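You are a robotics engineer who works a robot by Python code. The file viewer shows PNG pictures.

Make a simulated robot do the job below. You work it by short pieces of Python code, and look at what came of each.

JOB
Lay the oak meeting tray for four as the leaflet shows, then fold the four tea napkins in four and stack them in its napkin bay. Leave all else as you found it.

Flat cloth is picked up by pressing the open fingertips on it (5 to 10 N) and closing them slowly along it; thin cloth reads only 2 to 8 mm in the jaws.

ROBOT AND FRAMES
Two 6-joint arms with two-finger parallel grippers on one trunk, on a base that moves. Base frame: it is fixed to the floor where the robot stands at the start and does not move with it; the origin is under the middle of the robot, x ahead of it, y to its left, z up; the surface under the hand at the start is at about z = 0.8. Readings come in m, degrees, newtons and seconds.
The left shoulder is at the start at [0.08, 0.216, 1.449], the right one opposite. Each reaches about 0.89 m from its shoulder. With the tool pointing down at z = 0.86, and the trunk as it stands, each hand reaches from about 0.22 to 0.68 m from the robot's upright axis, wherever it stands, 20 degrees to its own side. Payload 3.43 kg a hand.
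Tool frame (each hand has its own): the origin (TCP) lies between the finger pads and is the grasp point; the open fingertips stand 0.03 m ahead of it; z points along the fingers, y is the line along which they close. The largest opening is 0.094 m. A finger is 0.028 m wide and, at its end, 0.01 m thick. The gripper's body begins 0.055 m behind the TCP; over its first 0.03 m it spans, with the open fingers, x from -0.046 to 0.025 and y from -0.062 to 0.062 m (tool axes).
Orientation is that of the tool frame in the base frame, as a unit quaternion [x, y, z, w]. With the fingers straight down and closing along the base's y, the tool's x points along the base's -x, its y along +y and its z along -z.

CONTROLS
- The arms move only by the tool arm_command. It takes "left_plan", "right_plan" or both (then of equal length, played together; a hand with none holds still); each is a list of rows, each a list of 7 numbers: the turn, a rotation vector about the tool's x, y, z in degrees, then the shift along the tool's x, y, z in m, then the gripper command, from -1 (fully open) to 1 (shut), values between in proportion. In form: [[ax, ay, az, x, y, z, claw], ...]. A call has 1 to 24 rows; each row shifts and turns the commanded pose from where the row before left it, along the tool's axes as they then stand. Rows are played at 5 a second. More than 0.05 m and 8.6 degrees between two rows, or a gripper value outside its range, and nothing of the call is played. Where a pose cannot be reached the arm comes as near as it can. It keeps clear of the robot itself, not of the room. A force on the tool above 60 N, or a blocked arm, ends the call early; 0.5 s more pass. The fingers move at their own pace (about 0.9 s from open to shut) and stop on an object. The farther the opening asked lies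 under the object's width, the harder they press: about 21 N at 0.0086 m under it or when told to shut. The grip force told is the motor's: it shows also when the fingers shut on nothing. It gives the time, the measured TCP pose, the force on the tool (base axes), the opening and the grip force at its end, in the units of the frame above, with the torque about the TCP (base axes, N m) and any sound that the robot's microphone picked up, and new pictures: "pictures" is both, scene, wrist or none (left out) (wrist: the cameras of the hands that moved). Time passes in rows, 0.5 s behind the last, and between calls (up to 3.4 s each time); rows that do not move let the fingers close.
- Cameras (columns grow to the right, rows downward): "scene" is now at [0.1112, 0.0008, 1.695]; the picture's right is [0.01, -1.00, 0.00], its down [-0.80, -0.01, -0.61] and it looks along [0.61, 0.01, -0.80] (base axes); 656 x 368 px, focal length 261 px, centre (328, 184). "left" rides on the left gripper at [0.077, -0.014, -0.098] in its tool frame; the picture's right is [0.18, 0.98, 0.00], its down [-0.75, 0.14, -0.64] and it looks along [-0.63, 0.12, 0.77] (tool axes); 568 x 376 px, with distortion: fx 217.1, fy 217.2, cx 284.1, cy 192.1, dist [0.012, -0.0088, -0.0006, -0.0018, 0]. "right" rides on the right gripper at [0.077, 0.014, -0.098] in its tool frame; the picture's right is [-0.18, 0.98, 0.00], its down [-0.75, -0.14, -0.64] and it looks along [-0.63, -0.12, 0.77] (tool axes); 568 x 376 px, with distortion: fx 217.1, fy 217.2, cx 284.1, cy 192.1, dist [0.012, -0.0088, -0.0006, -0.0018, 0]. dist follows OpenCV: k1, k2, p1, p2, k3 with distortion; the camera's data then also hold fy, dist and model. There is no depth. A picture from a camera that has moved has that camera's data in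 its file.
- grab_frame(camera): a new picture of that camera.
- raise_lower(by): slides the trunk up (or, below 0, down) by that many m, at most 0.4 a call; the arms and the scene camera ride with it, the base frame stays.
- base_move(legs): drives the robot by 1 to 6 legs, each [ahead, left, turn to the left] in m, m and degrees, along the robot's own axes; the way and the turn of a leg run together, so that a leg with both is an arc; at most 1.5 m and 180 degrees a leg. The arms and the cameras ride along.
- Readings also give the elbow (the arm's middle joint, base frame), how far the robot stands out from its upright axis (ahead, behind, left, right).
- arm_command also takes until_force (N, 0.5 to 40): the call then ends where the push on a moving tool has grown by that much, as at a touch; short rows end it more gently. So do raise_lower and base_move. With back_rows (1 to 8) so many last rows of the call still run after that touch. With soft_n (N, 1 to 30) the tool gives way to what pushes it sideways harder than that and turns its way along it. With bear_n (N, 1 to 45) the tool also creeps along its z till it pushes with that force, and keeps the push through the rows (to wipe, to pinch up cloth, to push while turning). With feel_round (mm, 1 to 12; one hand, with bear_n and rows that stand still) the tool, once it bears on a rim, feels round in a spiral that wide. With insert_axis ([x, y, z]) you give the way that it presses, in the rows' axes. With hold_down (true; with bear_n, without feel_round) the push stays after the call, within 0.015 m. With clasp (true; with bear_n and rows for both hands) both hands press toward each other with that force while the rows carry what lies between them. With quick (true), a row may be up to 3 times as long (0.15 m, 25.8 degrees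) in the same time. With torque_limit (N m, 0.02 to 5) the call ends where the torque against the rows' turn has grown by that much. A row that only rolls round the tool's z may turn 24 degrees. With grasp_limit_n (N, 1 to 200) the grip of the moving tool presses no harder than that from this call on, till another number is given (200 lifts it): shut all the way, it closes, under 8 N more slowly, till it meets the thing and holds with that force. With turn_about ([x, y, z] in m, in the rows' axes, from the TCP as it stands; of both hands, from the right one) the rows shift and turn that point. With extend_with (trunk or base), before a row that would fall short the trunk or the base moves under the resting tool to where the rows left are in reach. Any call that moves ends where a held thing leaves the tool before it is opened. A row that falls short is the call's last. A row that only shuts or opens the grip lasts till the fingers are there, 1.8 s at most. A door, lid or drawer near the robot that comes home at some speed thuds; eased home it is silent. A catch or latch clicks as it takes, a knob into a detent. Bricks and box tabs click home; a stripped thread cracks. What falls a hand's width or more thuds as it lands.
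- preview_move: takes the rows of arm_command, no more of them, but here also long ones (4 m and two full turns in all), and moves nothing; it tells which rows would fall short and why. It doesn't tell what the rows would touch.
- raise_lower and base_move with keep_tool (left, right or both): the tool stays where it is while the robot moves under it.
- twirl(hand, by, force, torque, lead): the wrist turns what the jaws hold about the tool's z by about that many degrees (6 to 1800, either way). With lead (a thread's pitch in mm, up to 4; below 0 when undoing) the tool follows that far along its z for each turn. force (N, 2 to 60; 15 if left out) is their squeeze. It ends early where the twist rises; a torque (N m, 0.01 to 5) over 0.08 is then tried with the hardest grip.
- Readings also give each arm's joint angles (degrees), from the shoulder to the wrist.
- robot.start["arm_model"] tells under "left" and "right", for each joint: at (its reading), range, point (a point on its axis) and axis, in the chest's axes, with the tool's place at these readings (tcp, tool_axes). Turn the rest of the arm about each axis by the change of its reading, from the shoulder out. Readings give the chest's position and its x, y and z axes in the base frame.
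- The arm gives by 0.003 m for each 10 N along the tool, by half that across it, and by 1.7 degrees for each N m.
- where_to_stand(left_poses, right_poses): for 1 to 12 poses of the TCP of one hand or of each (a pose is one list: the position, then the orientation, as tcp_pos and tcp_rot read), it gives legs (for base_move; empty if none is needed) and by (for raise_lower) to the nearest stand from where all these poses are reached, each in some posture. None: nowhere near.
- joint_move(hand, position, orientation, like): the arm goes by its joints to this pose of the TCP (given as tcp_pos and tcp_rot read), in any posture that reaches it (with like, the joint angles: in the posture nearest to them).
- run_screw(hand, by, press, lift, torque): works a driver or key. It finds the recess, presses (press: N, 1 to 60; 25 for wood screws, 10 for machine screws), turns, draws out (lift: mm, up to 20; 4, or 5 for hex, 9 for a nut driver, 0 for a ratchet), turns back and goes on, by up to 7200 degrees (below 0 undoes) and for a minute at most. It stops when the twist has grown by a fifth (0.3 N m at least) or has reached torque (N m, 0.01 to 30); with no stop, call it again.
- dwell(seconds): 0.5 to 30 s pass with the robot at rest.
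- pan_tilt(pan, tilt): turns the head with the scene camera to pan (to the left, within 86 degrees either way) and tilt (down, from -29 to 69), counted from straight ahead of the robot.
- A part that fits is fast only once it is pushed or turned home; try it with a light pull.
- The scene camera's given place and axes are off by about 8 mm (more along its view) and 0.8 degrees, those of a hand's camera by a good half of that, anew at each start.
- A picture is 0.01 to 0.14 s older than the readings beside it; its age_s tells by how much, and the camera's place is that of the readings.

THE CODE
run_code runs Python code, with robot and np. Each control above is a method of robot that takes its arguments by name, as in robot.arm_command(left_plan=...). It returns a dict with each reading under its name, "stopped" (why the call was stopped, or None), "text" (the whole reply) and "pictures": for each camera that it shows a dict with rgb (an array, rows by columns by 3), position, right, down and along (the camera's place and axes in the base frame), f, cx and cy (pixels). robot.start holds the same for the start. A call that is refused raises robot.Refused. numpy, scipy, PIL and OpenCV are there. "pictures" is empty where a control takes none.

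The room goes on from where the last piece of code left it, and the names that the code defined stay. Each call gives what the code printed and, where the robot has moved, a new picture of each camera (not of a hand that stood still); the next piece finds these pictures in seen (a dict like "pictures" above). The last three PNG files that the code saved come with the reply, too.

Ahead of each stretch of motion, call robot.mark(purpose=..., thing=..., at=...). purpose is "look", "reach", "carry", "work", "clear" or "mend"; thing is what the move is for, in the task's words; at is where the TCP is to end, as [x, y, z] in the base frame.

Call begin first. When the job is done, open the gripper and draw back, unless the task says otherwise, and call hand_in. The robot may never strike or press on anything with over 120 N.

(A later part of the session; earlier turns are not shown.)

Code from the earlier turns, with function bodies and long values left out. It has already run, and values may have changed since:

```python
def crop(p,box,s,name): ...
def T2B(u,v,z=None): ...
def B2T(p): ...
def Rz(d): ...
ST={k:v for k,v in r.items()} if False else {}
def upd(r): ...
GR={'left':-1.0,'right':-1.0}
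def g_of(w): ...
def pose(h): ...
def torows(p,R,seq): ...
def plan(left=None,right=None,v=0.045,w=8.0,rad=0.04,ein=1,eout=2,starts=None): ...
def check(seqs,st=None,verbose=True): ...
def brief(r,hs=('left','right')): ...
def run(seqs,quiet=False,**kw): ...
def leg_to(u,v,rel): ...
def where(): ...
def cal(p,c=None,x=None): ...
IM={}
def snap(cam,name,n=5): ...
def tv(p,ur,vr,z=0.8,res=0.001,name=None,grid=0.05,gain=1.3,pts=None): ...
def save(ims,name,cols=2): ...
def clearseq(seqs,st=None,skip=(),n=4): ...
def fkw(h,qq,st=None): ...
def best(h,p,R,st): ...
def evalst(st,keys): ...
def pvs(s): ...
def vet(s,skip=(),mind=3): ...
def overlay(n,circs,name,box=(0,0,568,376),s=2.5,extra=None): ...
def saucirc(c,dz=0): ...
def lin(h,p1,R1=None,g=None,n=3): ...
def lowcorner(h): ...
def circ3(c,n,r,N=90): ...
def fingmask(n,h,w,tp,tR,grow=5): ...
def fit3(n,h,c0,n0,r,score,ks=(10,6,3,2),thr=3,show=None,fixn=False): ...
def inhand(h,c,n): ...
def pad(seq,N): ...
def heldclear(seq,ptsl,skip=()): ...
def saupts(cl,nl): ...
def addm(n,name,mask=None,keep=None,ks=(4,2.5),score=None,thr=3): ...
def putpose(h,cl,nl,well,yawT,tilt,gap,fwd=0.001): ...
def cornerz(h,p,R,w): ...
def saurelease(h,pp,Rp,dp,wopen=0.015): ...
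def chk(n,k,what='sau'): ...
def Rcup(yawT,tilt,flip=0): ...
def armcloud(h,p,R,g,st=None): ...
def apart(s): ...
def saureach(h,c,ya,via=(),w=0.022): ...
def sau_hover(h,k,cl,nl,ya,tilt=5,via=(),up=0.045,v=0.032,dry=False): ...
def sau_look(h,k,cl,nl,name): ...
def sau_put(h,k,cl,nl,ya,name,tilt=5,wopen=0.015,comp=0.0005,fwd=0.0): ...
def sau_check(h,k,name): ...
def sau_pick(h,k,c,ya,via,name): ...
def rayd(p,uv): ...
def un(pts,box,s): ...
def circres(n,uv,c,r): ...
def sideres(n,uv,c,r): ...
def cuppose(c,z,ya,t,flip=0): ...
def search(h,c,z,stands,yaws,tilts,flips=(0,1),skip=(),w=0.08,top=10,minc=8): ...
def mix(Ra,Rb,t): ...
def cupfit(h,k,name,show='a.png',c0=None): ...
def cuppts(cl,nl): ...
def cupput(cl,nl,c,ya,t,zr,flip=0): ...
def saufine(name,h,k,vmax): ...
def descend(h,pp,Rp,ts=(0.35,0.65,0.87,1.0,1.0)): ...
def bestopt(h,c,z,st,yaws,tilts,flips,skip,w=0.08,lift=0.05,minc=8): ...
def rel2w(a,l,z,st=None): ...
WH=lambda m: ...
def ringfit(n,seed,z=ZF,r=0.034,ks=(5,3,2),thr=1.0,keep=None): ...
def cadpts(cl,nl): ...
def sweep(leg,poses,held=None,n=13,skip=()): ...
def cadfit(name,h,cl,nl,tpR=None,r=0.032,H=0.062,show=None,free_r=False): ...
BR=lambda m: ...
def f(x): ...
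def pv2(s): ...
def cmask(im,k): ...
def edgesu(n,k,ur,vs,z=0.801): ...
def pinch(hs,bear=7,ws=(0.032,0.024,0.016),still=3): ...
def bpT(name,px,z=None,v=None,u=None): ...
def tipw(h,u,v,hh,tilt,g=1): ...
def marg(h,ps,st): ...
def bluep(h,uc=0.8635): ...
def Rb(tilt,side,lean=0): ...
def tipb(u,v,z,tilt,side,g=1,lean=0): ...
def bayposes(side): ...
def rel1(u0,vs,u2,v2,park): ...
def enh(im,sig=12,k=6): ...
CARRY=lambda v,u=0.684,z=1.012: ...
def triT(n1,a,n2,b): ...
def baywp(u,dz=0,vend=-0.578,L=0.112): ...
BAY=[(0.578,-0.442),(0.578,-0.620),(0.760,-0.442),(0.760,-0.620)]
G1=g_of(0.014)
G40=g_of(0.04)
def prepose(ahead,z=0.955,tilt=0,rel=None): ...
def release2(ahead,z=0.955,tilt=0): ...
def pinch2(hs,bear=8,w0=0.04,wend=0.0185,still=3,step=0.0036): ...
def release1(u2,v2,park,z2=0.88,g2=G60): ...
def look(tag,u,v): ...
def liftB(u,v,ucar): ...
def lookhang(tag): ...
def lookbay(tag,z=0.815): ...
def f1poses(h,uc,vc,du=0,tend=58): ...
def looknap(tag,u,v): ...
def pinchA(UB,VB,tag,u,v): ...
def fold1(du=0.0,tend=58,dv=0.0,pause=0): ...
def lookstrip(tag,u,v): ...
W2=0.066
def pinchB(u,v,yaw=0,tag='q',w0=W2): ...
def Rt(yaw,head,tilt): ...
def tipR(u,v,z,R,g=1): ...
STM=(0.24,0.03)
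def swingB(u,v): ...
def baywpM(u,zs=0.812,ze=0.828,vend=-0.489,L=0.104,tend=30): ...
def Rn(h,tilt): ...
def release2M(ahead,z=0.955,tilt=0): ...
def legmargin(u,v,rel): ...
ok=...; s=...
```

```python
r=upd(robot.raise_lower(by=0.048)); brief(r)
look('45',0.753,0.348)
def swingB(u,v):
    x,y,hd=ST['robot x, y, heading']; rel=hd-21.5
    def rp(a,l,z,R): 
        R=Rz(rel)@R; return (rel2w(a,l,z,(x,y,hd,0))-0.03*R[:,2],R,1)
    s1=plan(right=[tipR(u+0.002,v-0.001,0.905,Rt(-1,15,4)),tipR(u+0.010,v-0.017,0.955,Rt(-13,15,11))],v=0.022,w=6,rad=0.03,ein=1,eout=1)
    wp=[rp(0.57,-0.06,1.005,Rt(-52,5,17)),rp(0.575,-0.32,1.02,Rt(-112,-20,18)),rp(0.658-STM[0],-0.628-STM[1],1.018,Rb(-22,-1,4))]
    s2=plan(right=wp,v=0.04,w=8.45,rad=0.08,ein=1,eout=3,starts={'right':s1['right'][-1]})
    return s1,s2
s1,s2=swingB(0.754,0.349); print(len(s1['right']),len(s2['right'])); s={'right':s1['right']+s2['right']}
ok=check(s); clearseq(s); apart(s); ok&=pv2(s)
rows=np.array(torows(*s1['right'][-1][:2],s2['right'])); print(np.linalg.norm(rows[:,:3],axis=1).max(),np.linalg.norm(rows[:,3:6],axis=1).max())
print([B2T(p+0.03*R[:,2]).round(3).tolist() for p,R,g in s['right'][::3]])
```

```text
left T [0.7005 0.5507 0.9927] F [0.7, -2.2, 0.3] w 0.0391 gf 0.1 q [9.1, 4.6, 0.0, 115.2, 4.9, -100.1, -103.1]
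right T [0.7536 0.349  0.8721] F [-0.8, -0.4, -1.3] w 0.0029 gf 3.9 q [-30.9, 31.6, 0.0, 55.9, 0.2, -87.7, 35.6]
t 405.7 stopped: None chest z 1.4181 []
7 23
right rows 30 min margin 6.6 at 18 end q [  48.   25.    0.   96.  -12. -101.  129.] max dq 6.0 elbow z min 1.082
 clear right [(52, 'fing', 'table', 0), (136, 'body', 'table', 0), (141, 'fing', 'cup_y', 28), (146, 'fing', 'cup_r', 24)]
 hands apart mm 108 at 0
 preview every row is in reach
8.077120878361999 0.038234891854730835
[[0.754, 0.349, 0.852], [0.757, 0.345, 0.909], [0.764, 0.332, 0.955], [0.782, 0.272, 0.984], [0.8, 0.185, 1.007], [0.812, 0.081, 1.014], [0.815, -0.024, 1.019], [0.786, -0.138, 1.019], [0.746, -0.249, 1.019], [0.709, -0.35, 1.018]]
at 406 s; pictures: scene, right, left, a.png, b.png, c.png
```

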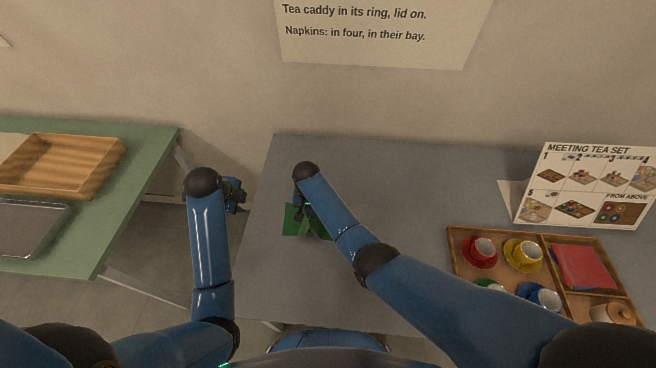

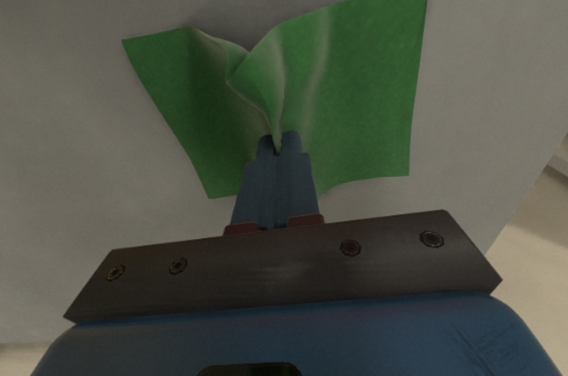

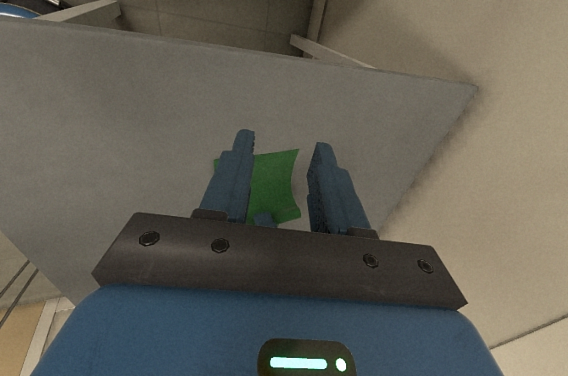

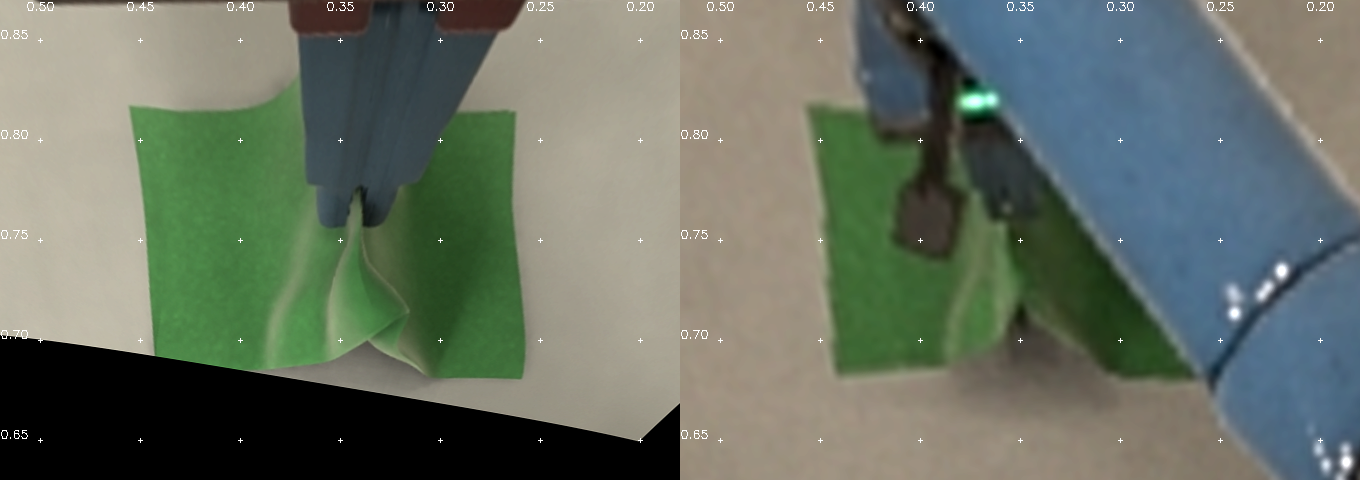

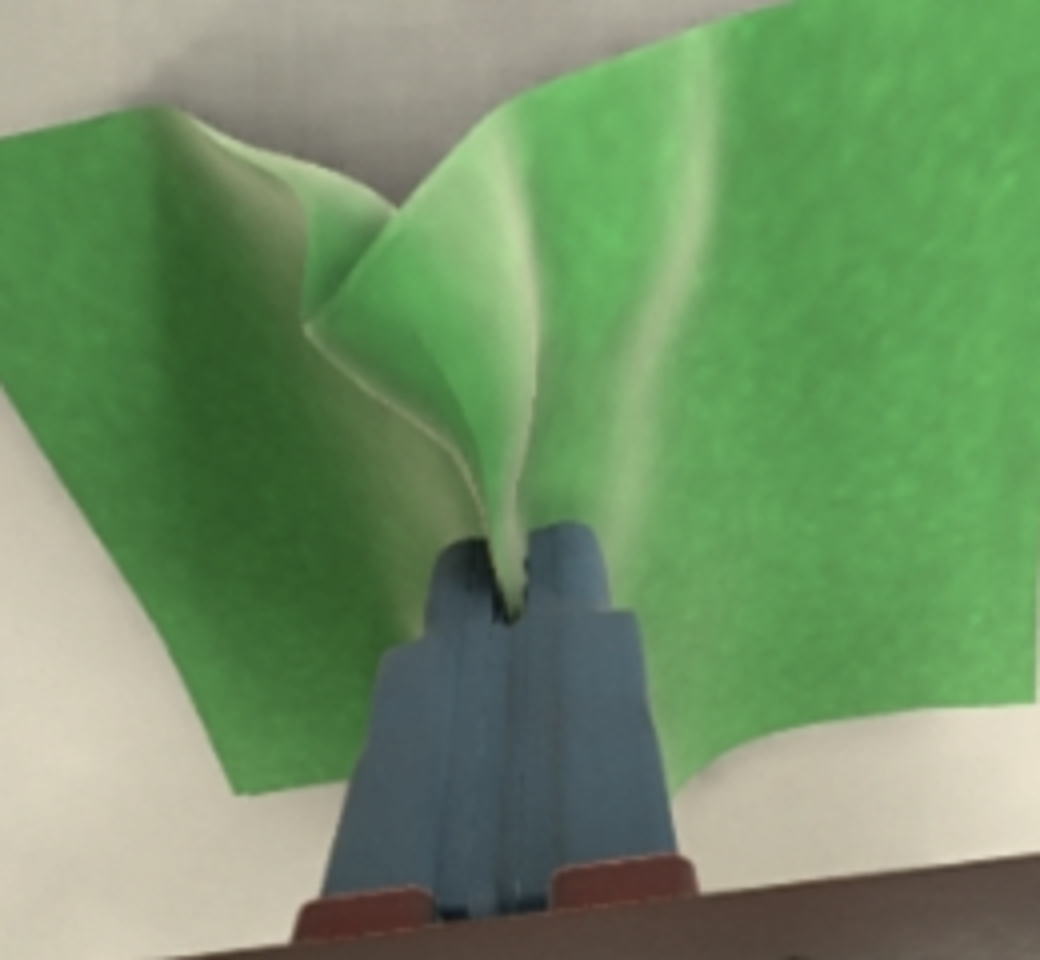

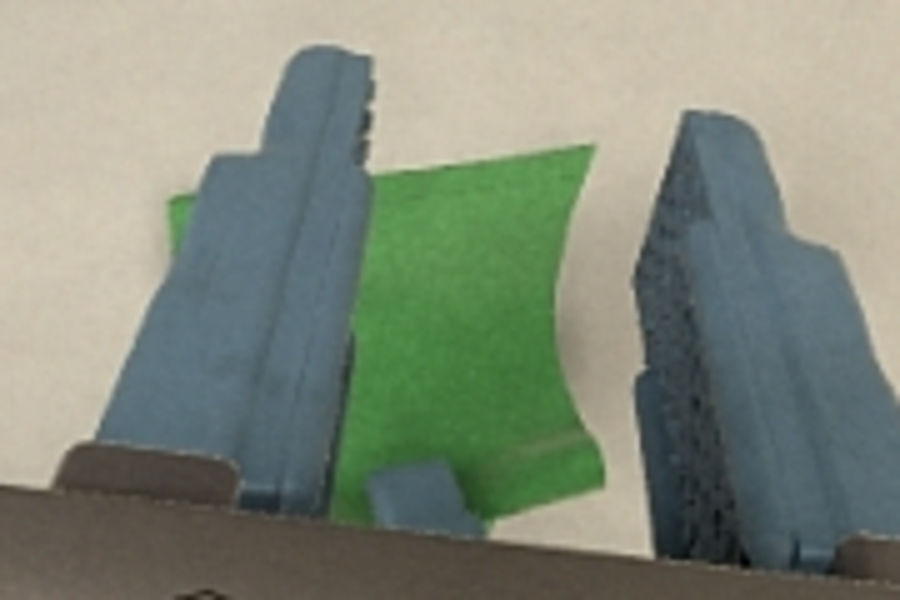

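```python
robot.mark(purpose='carry',thing='green napkin',at=[float(x) for x in T2B(0.669,-0.475,0.863)])
r=run(s1,quiet=True); print(r['stopped'])
if not r['stopped']:
    r=run(s2)
if not r['stopped']:
    lg=leg_to(*STM,0); print(lg); sweep(lg,{h:pose(h) for h in ('left','right')})
    x,y,hd=ST['robot x, y, heading']; a=np.r_[B2T([x,y]),hd-21.5]
    print([round(legmargin(*(a+(np.r_[STM,0]-a)*t)),3) for t in (0,0.1,0.2,0.4)])
snap('scene','p46',4); snap('right','pr46',4)
crop(np.clip(IM['pr46']['rgb']*1.5,0,255).astype(np.uint8),(150,0,400,220),4,'a.png')
```

```text
None
right T [ 0.6949 -0.367   1.0431] F [-2.3, 0.9, -1.4] w 0.0029 gf 3.6 q [48.1, 24.5, 0.0, 96.1, -11.6, -101.2, 128.6]
t 412.9 stopped: None chest z 1.4181 ["right joints allow a turn about the tool's z of: [40.0, -300.0]"]
[0.009011927336031898, -0.2086243086427932, -5.399999999999999]
[((123, 'fing', 'cup_y'), 'right', np.float64(0.0)), ((123, 'fing', 'cup_y'), 'right', np.float64(0.08)), ((123, 'fing', 'cup_y'), 'right', np.float64(0.17)), ((123, 'fing', 'cup_y'), 'right', np.float64(0.25)), ((126, 'fing', 'cup_y'), 'right', np.float64(0.33))]
[np.float64(0.042), np.float64(0.05), np.float64(0.062), np.float64(0.085)]
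at 413 s; pictures: scene, right, a.png
```

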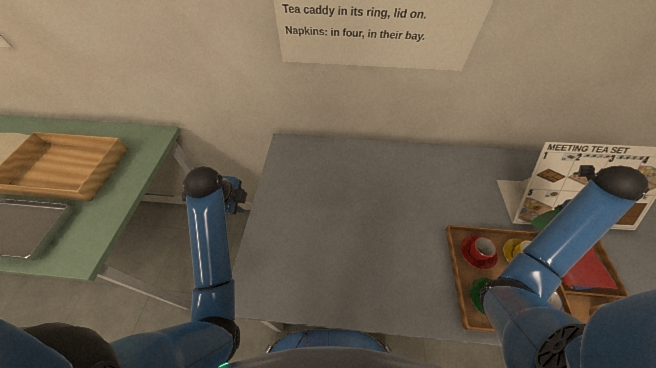

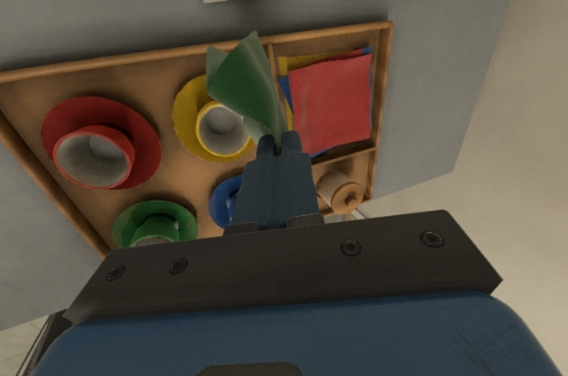

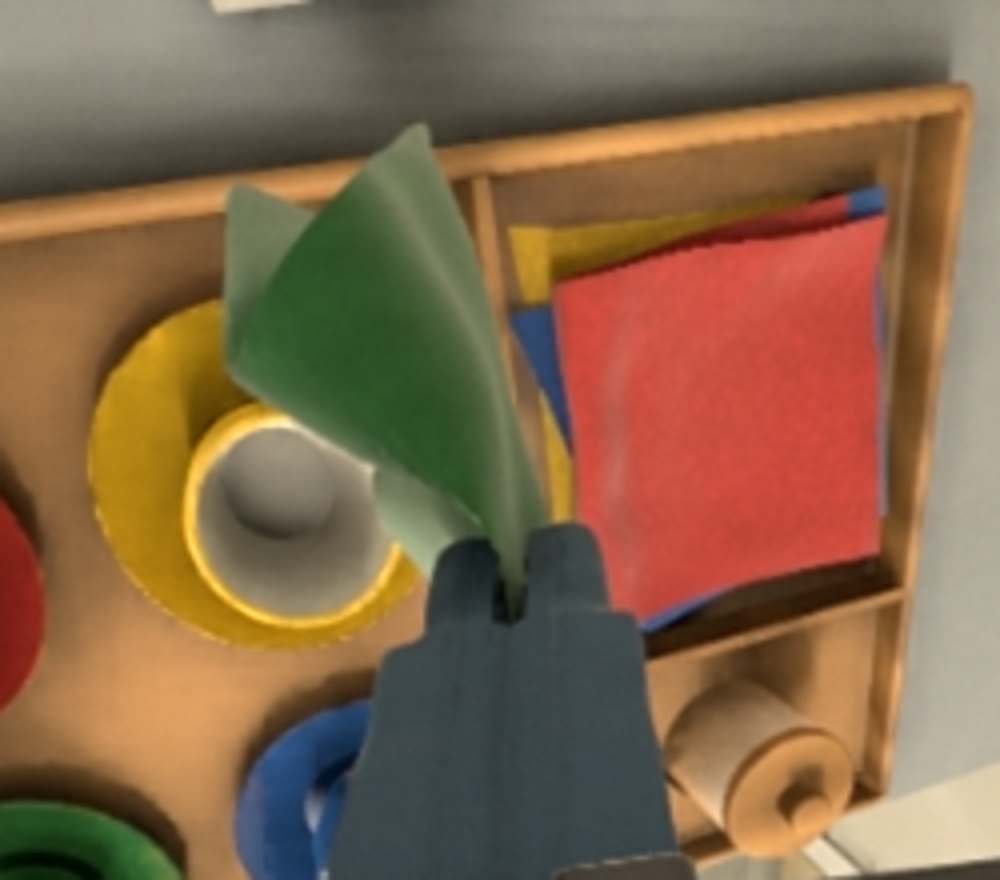

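```python
r=upd(robot.base_move(legs=[lg])); brief(r); where()
snap('scene','p47',4); snap('right','pr47',6)
a=tv('pr47',(0.54,0.80),(-0.66,-0.38),0.83,0.0005,pts=BAY,gain=1.5); b=tv('pr46',(0.54,0.80),(-0.66,-0.38),0.83,0.0005,pts=BAY,gain=1.5); save([a,b],'a.png')
crop(np.clip(IM['pr47']['rgb']*1.5,0,255).astype(np.uint8),(0,0,400,230),3,'b.png')
```

```text
left T [0.7484 0.2921 0.9938] F [-0.2, 0.1, -2.4] w 0.0391 gf 0.0 q [9.0, 4.7, 0.0, 115.2, 4.9, -100.2, -103.1]
right T [ 0.6526 -0.6199  1.0419] F [-1.5, 0.7, -0.8] w 0.0029 gf 3.7 q [48.1, 24.4, 0.0, 96.1, -11.7, -101.1, 128.6]
t 415.6 stopped: None chest z 1.4181 []
robot T [0.247 0.028] rel 0.0 chest [0.2155, 0.1129, 1.4181] out [0.55, 0.4, 0.37, 0.67]
at 417 s; pictures: scene, right, left, a.png, b.png
```

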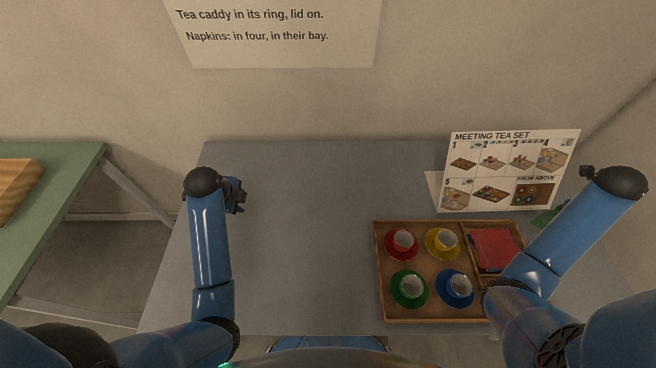

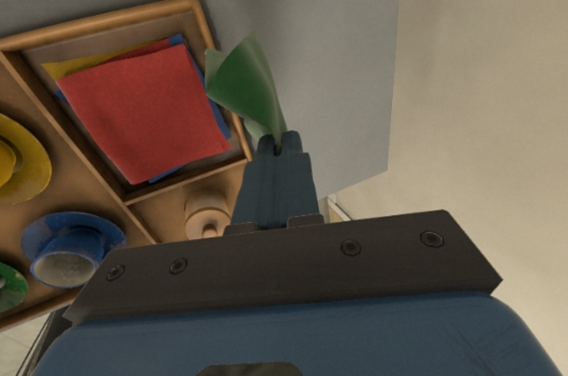

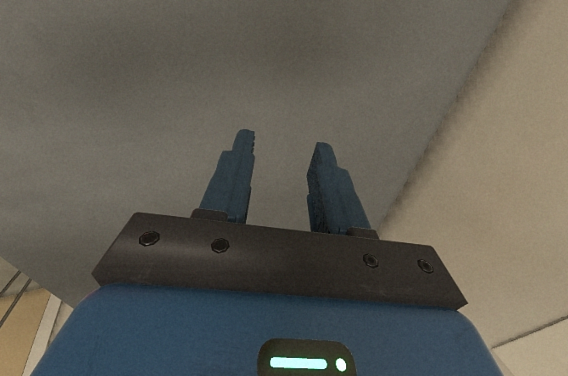

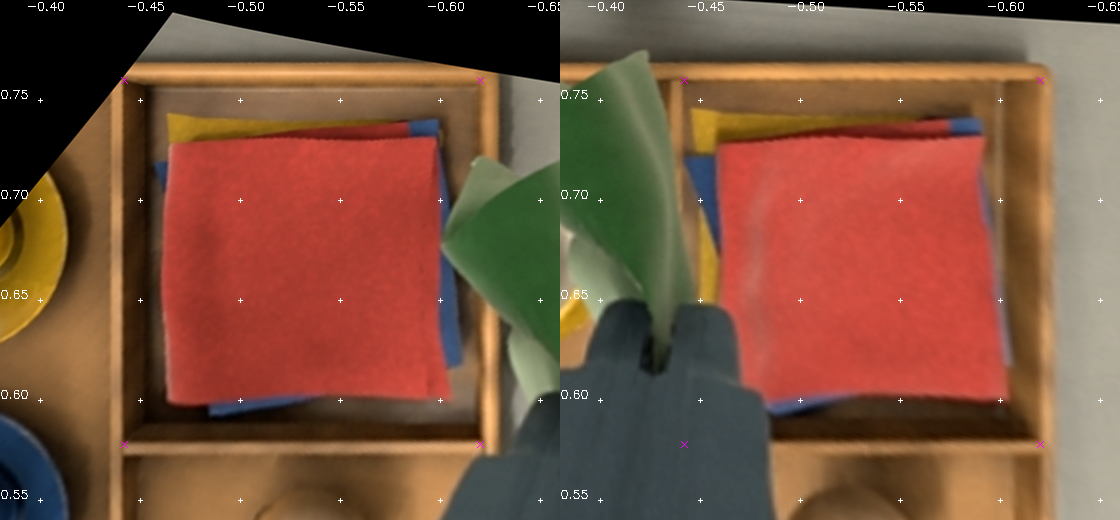

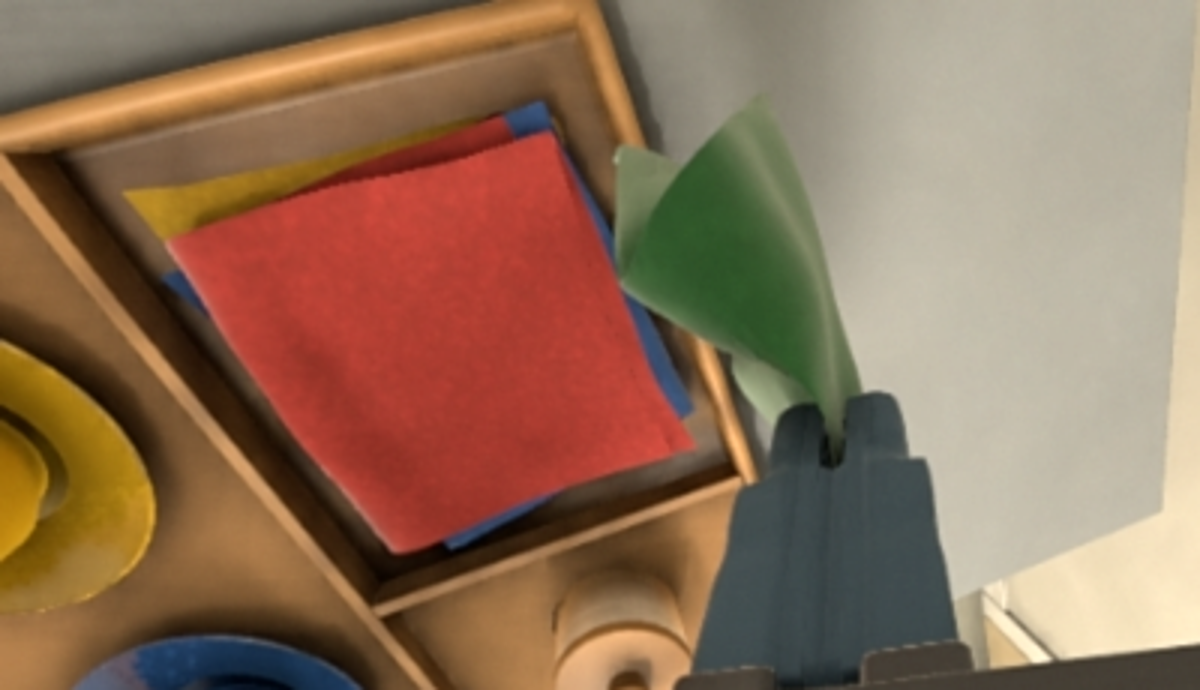

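```python
def baywpM(u,zs=0.812,ze=0.828,vend=-0.489,L=0.104,tend=30):
    e=ze+L; side=-1
    return [tipb(u-0.003,-0.629,e+0.035,-22,side,lean=2),tipb(u,-0.614,e+0.003,-22,side),tipb(u,-0.588,e-0.016,-24,side),tipb(u,-0.558,e-0.038,-27,side),tipb(u,-0.521,zs+0.044,-tend+2,side),tipb(u,vend,zs+0.014,-tend,side)]
s=plan(right=baywpM(0.668,zs=0.823,ze=0.827,vend=-0.488,tend=34),v=0.016,w=4,rad=0.02,ein=1,eout=2)
ok=check(s); clearseq(s,n=6); ok&=pv2(s)
if ok:
    robot.mark(purpose='carry',thing='green napkin',at=[float(x) for x in s['right'][-1][0]])
    r=run(s); lookbay('48',0.83)
```

```text
right rows 18 min margin 14.6 at 17 end q [ 26.   5.   0.  87. -31. -77. 157.] max dq 3.0 elbow z min 1.06
 clear right [(18, 'body', 'cup_y', 17), (22, 'fing', 'tfloor', 17), (27, 'fing', 'tdiv', 17), (31, 'fing', 'table', 17), (50, 'fing', 'cup_y', 17), (53, 'wrist', 'cup_y', 17)]
 preview every row is in reach
right T [ 0.6681 -0.4694  0.8626] F [0.0, -1.8, 0.9] w 0.0029 gf 4.2 q [25.8, 4.8, 0.0, 87.0, -31.0, -77.6, 157.2]
t 421.1 stopped: None chest z 1.4181 ["right joints allow a turn about the tool's z of: [10.0, -330.0]"]
at 421 s; pictures: scene, right, a.png, b.png
```

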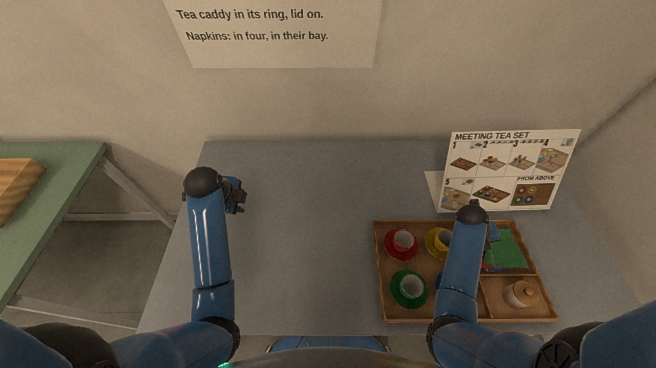

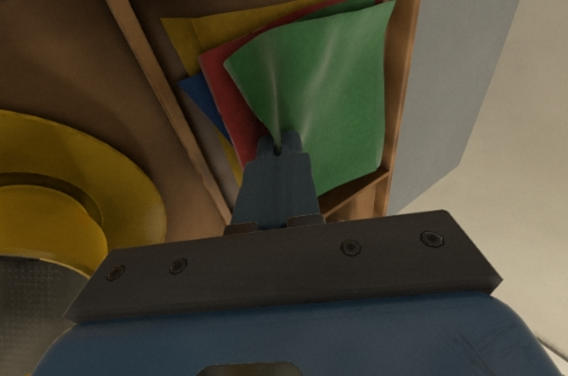

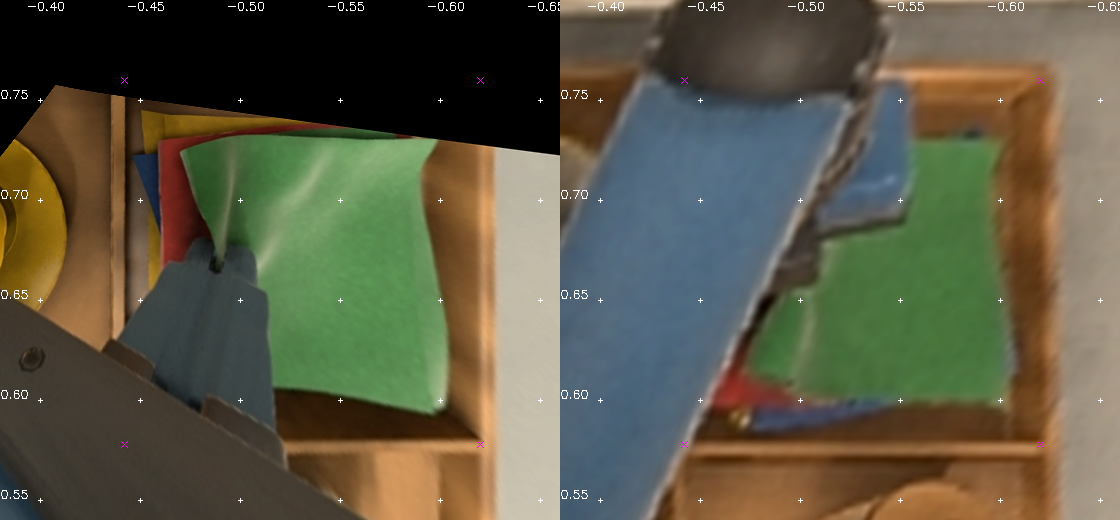

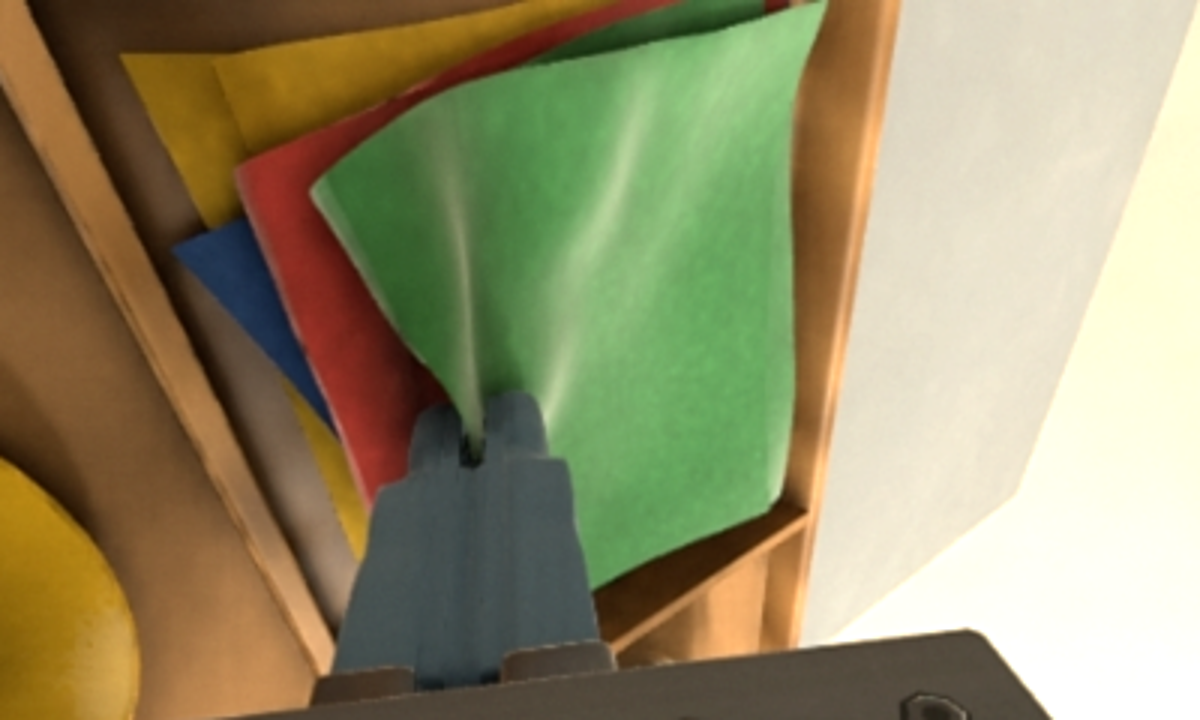

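```python
p,R=pose('right'); d=-R[:,2]
pre=[(p,R,G1),(p+0.012*d,R,G1),(p+0.028*d,R,G1),(p+0.046*d+[0,0,0.003],R,G1)]
s=plan(right=[(p+0.07*d+[0,0,0.04],R,g_of(0.02)),(T2B(0.655,-0.385,1.02),Rb(-26,-1,4),-1)],v=0.035,w=8,rad=0.03,ein=0,eout=2,starts={'right':pre[-1]})
s={'right':pre+s['right']}
ok=check(s); clearseq(s); ok&=pv2(s)
if ok:
    robot.mark(purpose='clear',thing='green napkin',at=[float(x) for x in s['right'][-1][0]])
    r=run(s); lookbay('49',0.832)
```

```text
right rows 10 min margin 5.6 at 9 end q [  19.    3.    0.  121.  -25. -109.  151.] max dq 5.0 elbow z min 1.058
 clear right [(17, 'body', 'cup_y', 0), (19, 'fing', 'tfloor', 0), (20, 'fing', 'tdiv', 0), (28, 'fing', 'table', 0)]
 preview every row is in reach
right T [ 0.6549 -0.3851  1.02  ] F [0.5, 0.4, -1.0] w 0.0935 gf 0.1 q [18.6, 2.5, 0.0, 121.3, -24.9, -109.2, 150.8]
t 424.6 stopped: None chest z 1.4181 ["right joints allow a turn about the tool's z of: [20.0, -320.0]"]
at 425 s; pictures: scene, right, a.png, b.png
```

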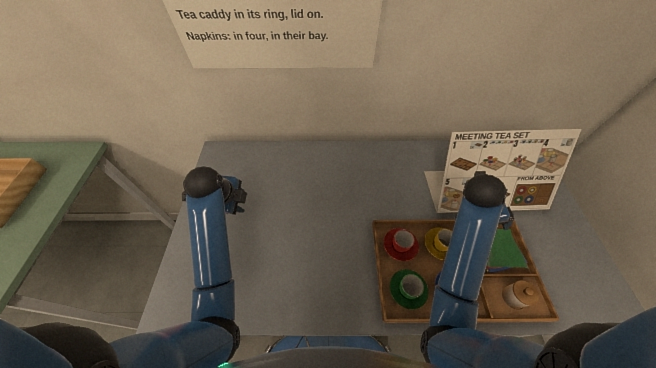

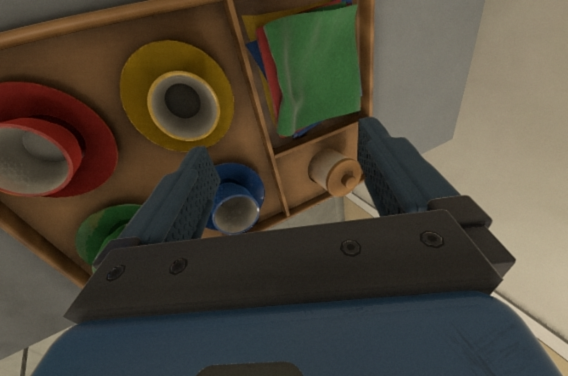

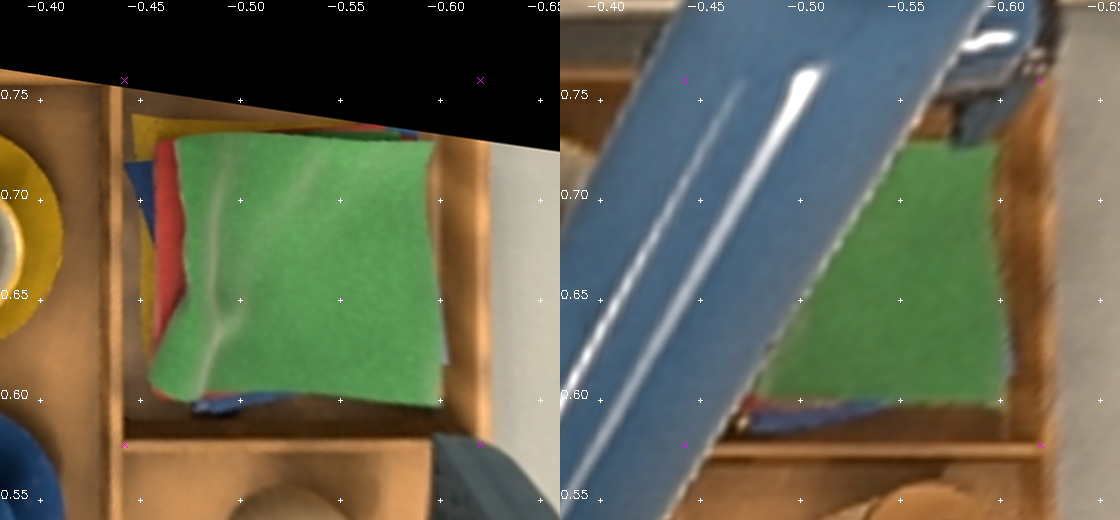

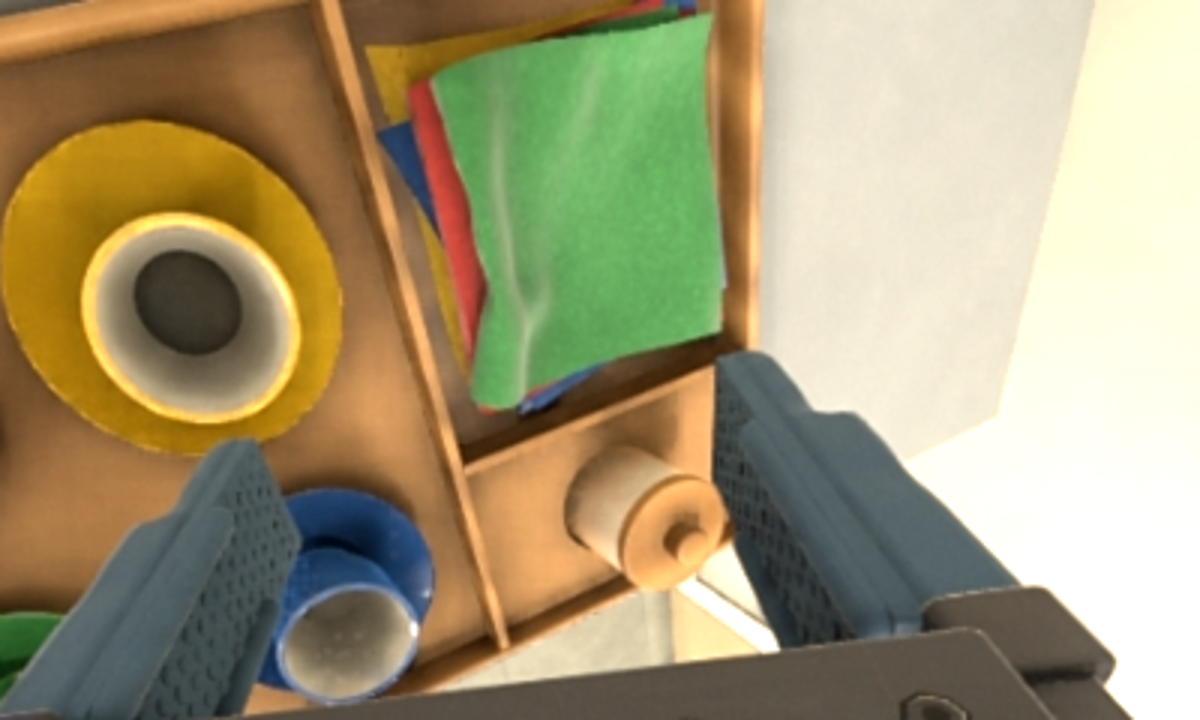

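```python
snap('right','pr49',16)
crop(np.clip(IM['pr49']['rgb']*1.9,0,255).astype(np.uint8),(235,0,375,150),7,'a.png')
e=enh(IM['pr49']['rgb'],5,4); crop(e,(235,0,375,150),7,'b.png')
for z in (0.825,0.835,0.845,0.855): print(z,bpT('pr49',(282,96),z=z).round(3),bpT('pr49',(263.5,27),z=z).round(3),bpT('pr49',(277,130),z=z).round(3))
print(B2T(np.array(cal(IM['pr49'])['position'])))
```

```text
0.825 [ 0.653 -0.476  0.825] [ 0.729 -0.47   0.825] [ 0.611 -0.457  0.825]
0.835 [ 0.655 -0.472  0.835] [ 0.729 -0.466  0.835] [ 0.615 -0.454  0.835]
0.845 [ 0.657 -0.468  0.845] [ 0.729 -0.463  0.845] [ 0.619 -0.451  0.845]
0.855 [ 0.66  -0.463  0.855] [ 0.728 -0.459  0.855] [ 0.622 -0.447  0.855]
[ 0.71850977 -0.35743422  1.1170521 ]
at 425 s; pictures: a.png, b.png
```

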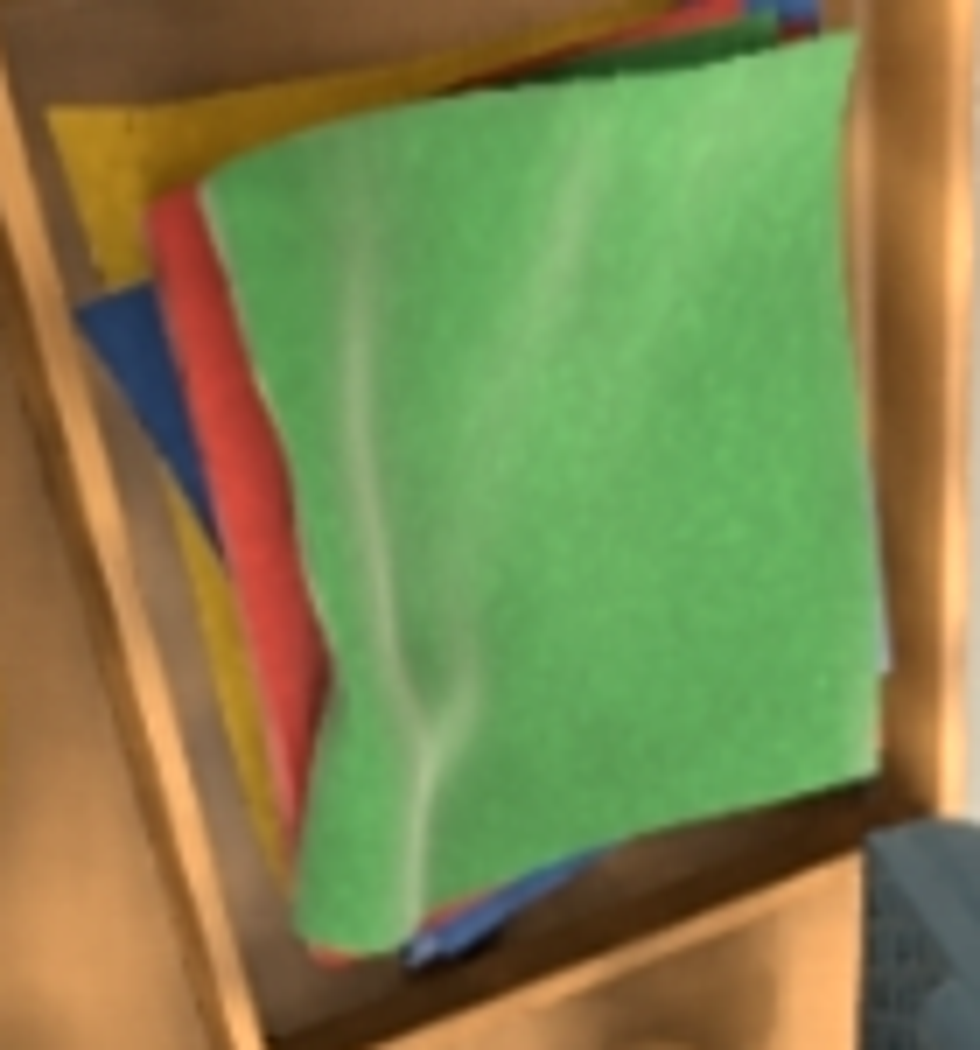

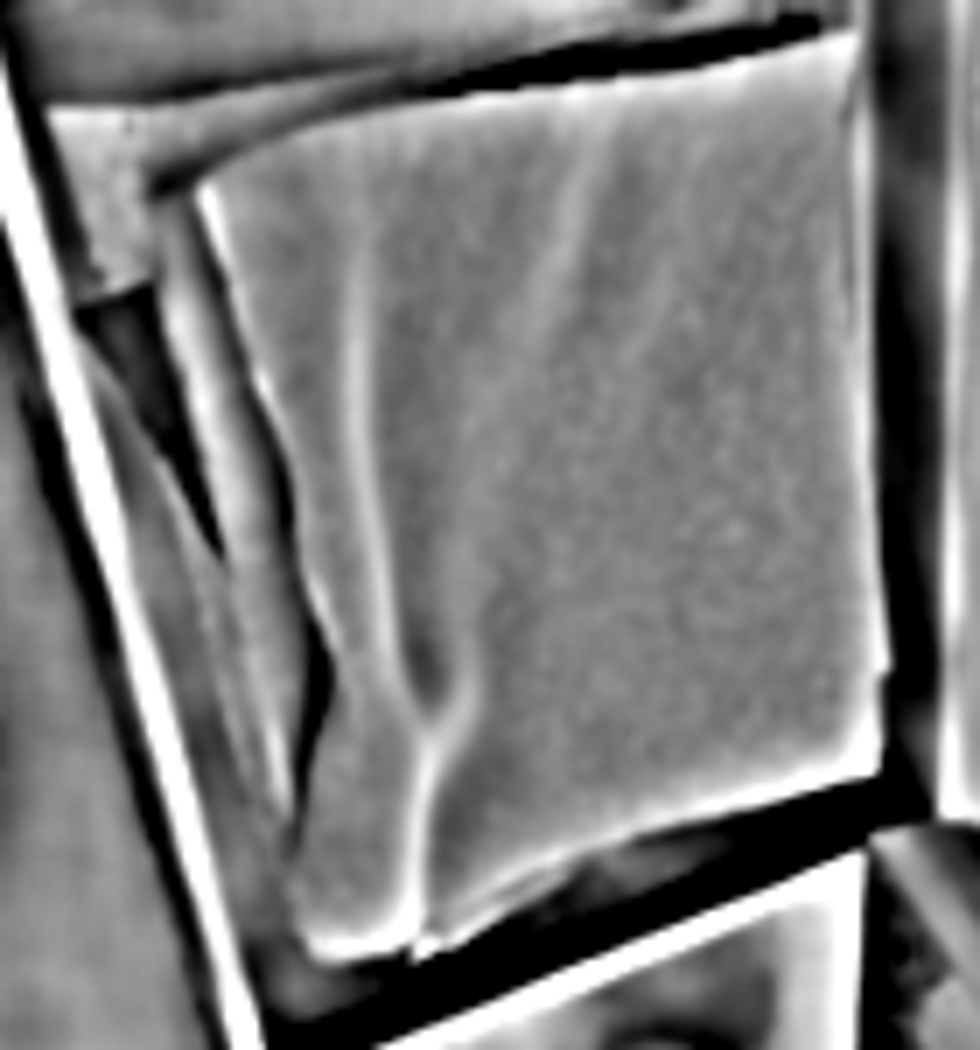

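```python
wp=[tipb(0.648,-0.520,0.915,-8,-1,g=-1),tipb(0.648,-0.536,0.866,0,-1,g=-1),tipb(0.648,-0.528,0.836,0,-1,g=-1),tipb(0.648,-0.527,0.818,0,-1,g=-1)]
s=plan(right=wp,v=0.026,w=6,rad=0.02,ein=1,eout=4)
s2=plan(right=[tipb(0.648,-0.527,0.87,0,-1,g=-1),tipb(0.66,-0.49,0.955,-14,-1,g=-1,lean=3)],v=0.03,w=6,rad=0.03,ein=2,eout=2,starts={'right':s['right'][-1]})
s={'right':s['right']+[s['right'][-1]]+s2['right']}
print(len(s['right'])); ok=check(s); clearseq(s,n=6); ok&=pv2(s)
if ok:
    robot.mark(purpose='work',thing='green napkin (press its fold flat)',at=[float(x) for x in wp[-1][0]])
    r=run(s); lookbay('50',0.832)
```

```text
21
right rows 21 min margin 6.5 at 0 end q [  37.   12.    0.  105.  -10. -106.  140.] max dq 8.0 elbow z min 1.059
 clear right [(9, 'fing', 'tfloor', 12), (18, 'fing', 'table', 12), (27, 'fing', 'tdiv', 12), (34, 'fing', 'tright', 12), (55, 'body', 'caddy', 12), (56, 'fing', 'tdiv2', 10)]
 preview every row is in reach
right T [ 0.6579 -0.4825  0.9834] F [-1.0, -1.8, -2.0] w 0.0935 gf 0.1 q [37.0, 11.5, 0.0, 105.7, -9.7, -105.9, 139.8]
t 429.2 stopped: None chest z 1.4181 ["right joints allow a turn about the tool's z of: [30.0, -310.0]"]
at 429 s; pictures: scene, right, a.png, b.png
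```

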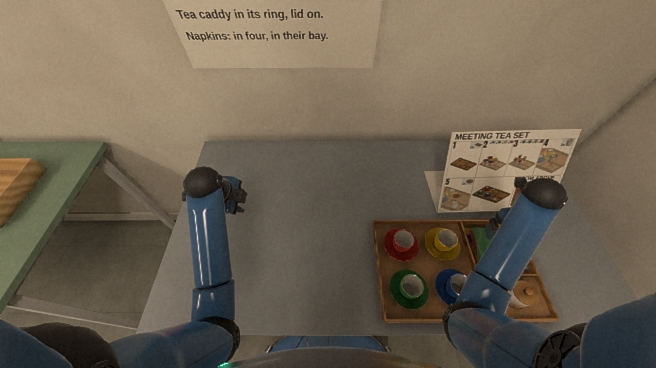

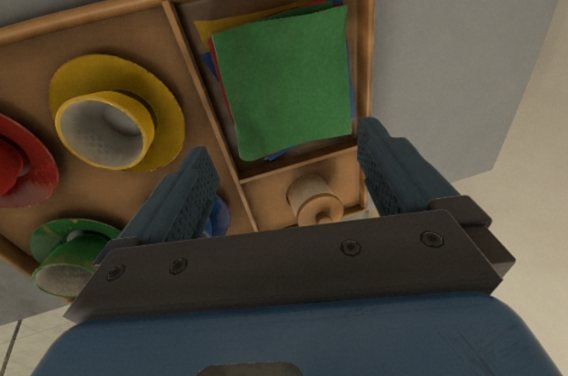

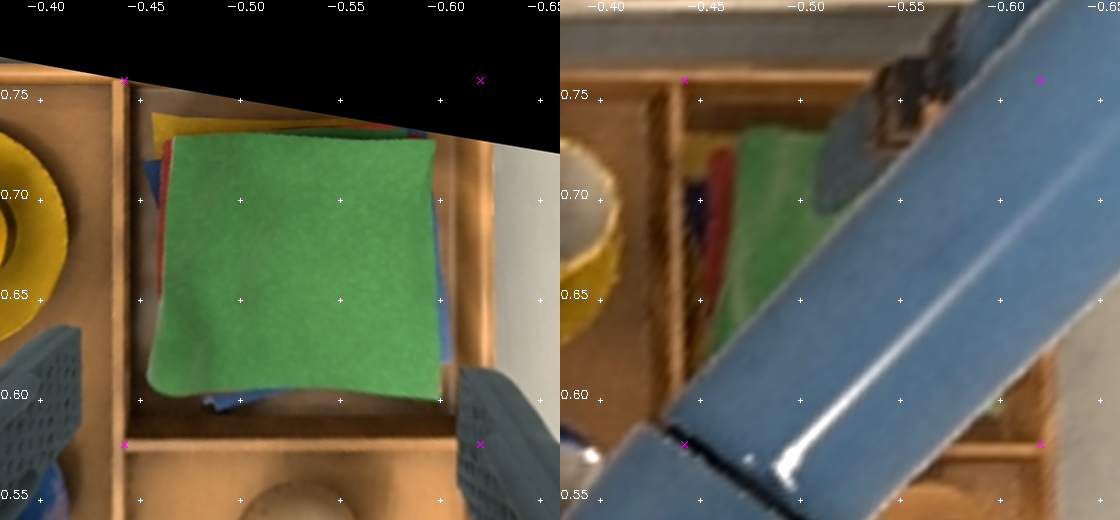

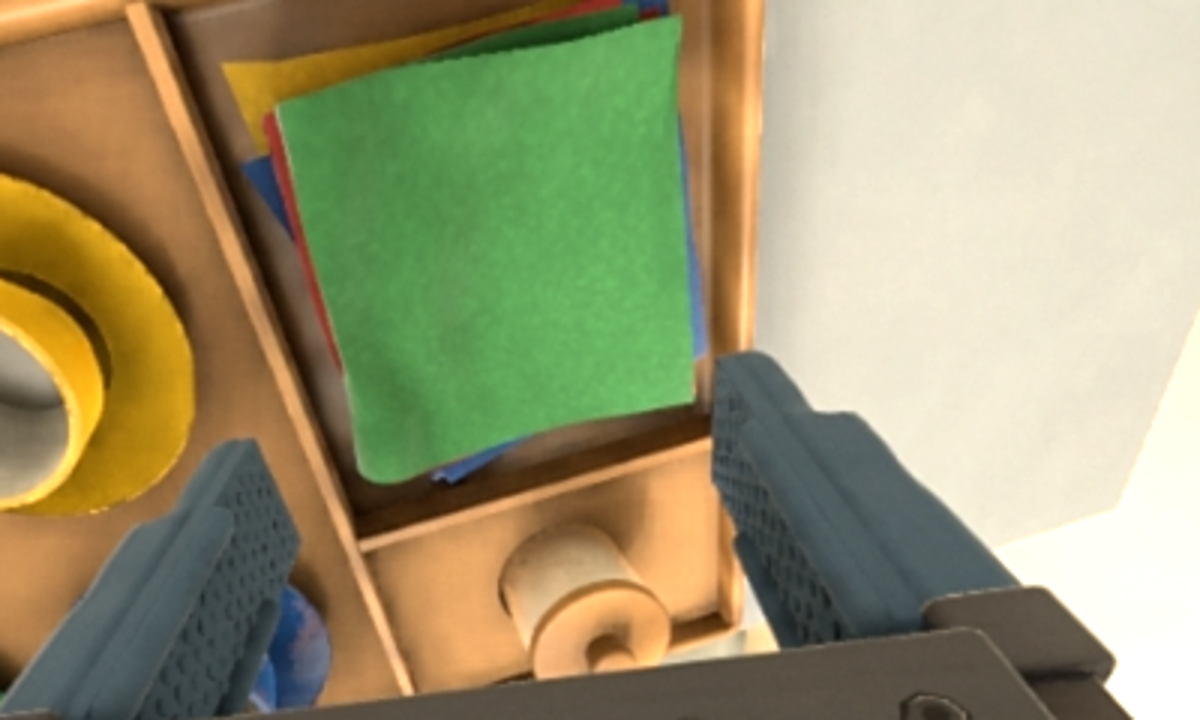

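```python
lg=[-0.24,0,0]; sweep(lg,{h:pose(h) for h in ('left','right')})
p=pose('right')[0]; robot.mark(purpose='clear',thing='meeting tray',at=[float(x) for x in p-0.24*np.r_[np.cos(np.radians(21.5)),np.sin(np.radians(21.5)),0]])
r=upd(robot.arm_command(left_plan=[[0,0,0,0,0,0,-1]])); GR['left']=-1
r=upd(robot.base_move(legs=[lg])); brief(r); where()
snap('scene','p51',12); snap('right','pr51',8)
tv('p51',(0.42,0.80),(-0.66,-0.10),0.815,0.0006,pts=BAY,name='a.png')
crop(np.clip(IM['p51']['rgb']*1.4,0,255).astype(np.uint8),(360,80,560,260),5,'b.png')
```

```text
[((75, 'fing', 'caddy'), 'right', np.float64(0.5)), ((75, 'fing', 'caddy'), 'right', np.float64(0.58)), ((76, 'fing', 'caddy'), 'right', np.float64(0.42)), ((76, 'fing', 'caddy'), 'right', np.float64(0.67)), ((77, 'fing', 'caddy'), 'right', np.float64(0.75))]
left T [0.5019 0.2916 0.9943] F [1.6, -1.8, -1.6] w 0.0941 gf 0.1 q [8.9, 4.7, 0.0, 115.2, 4.9, -100.2, -102.9]
right T [ 0.4081 -0.4838  0.984 ] F [1.1, -1.4, -2.3] w 0.0935 gf 0.1 q [37.0, 11.5, 0.0, 105.6, -9.7, -105.9, 139.8]
t 433.4 stopped: None chest z 1.4181 []
robot T [-0.004  0.032] rel -0.2 chest [-0.0168, 0.0251, 1.4181] out [0.57, 0.38, 0.37, 0.57]
at 433 s; pictures: scene, right, left, a.png, b.png
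```

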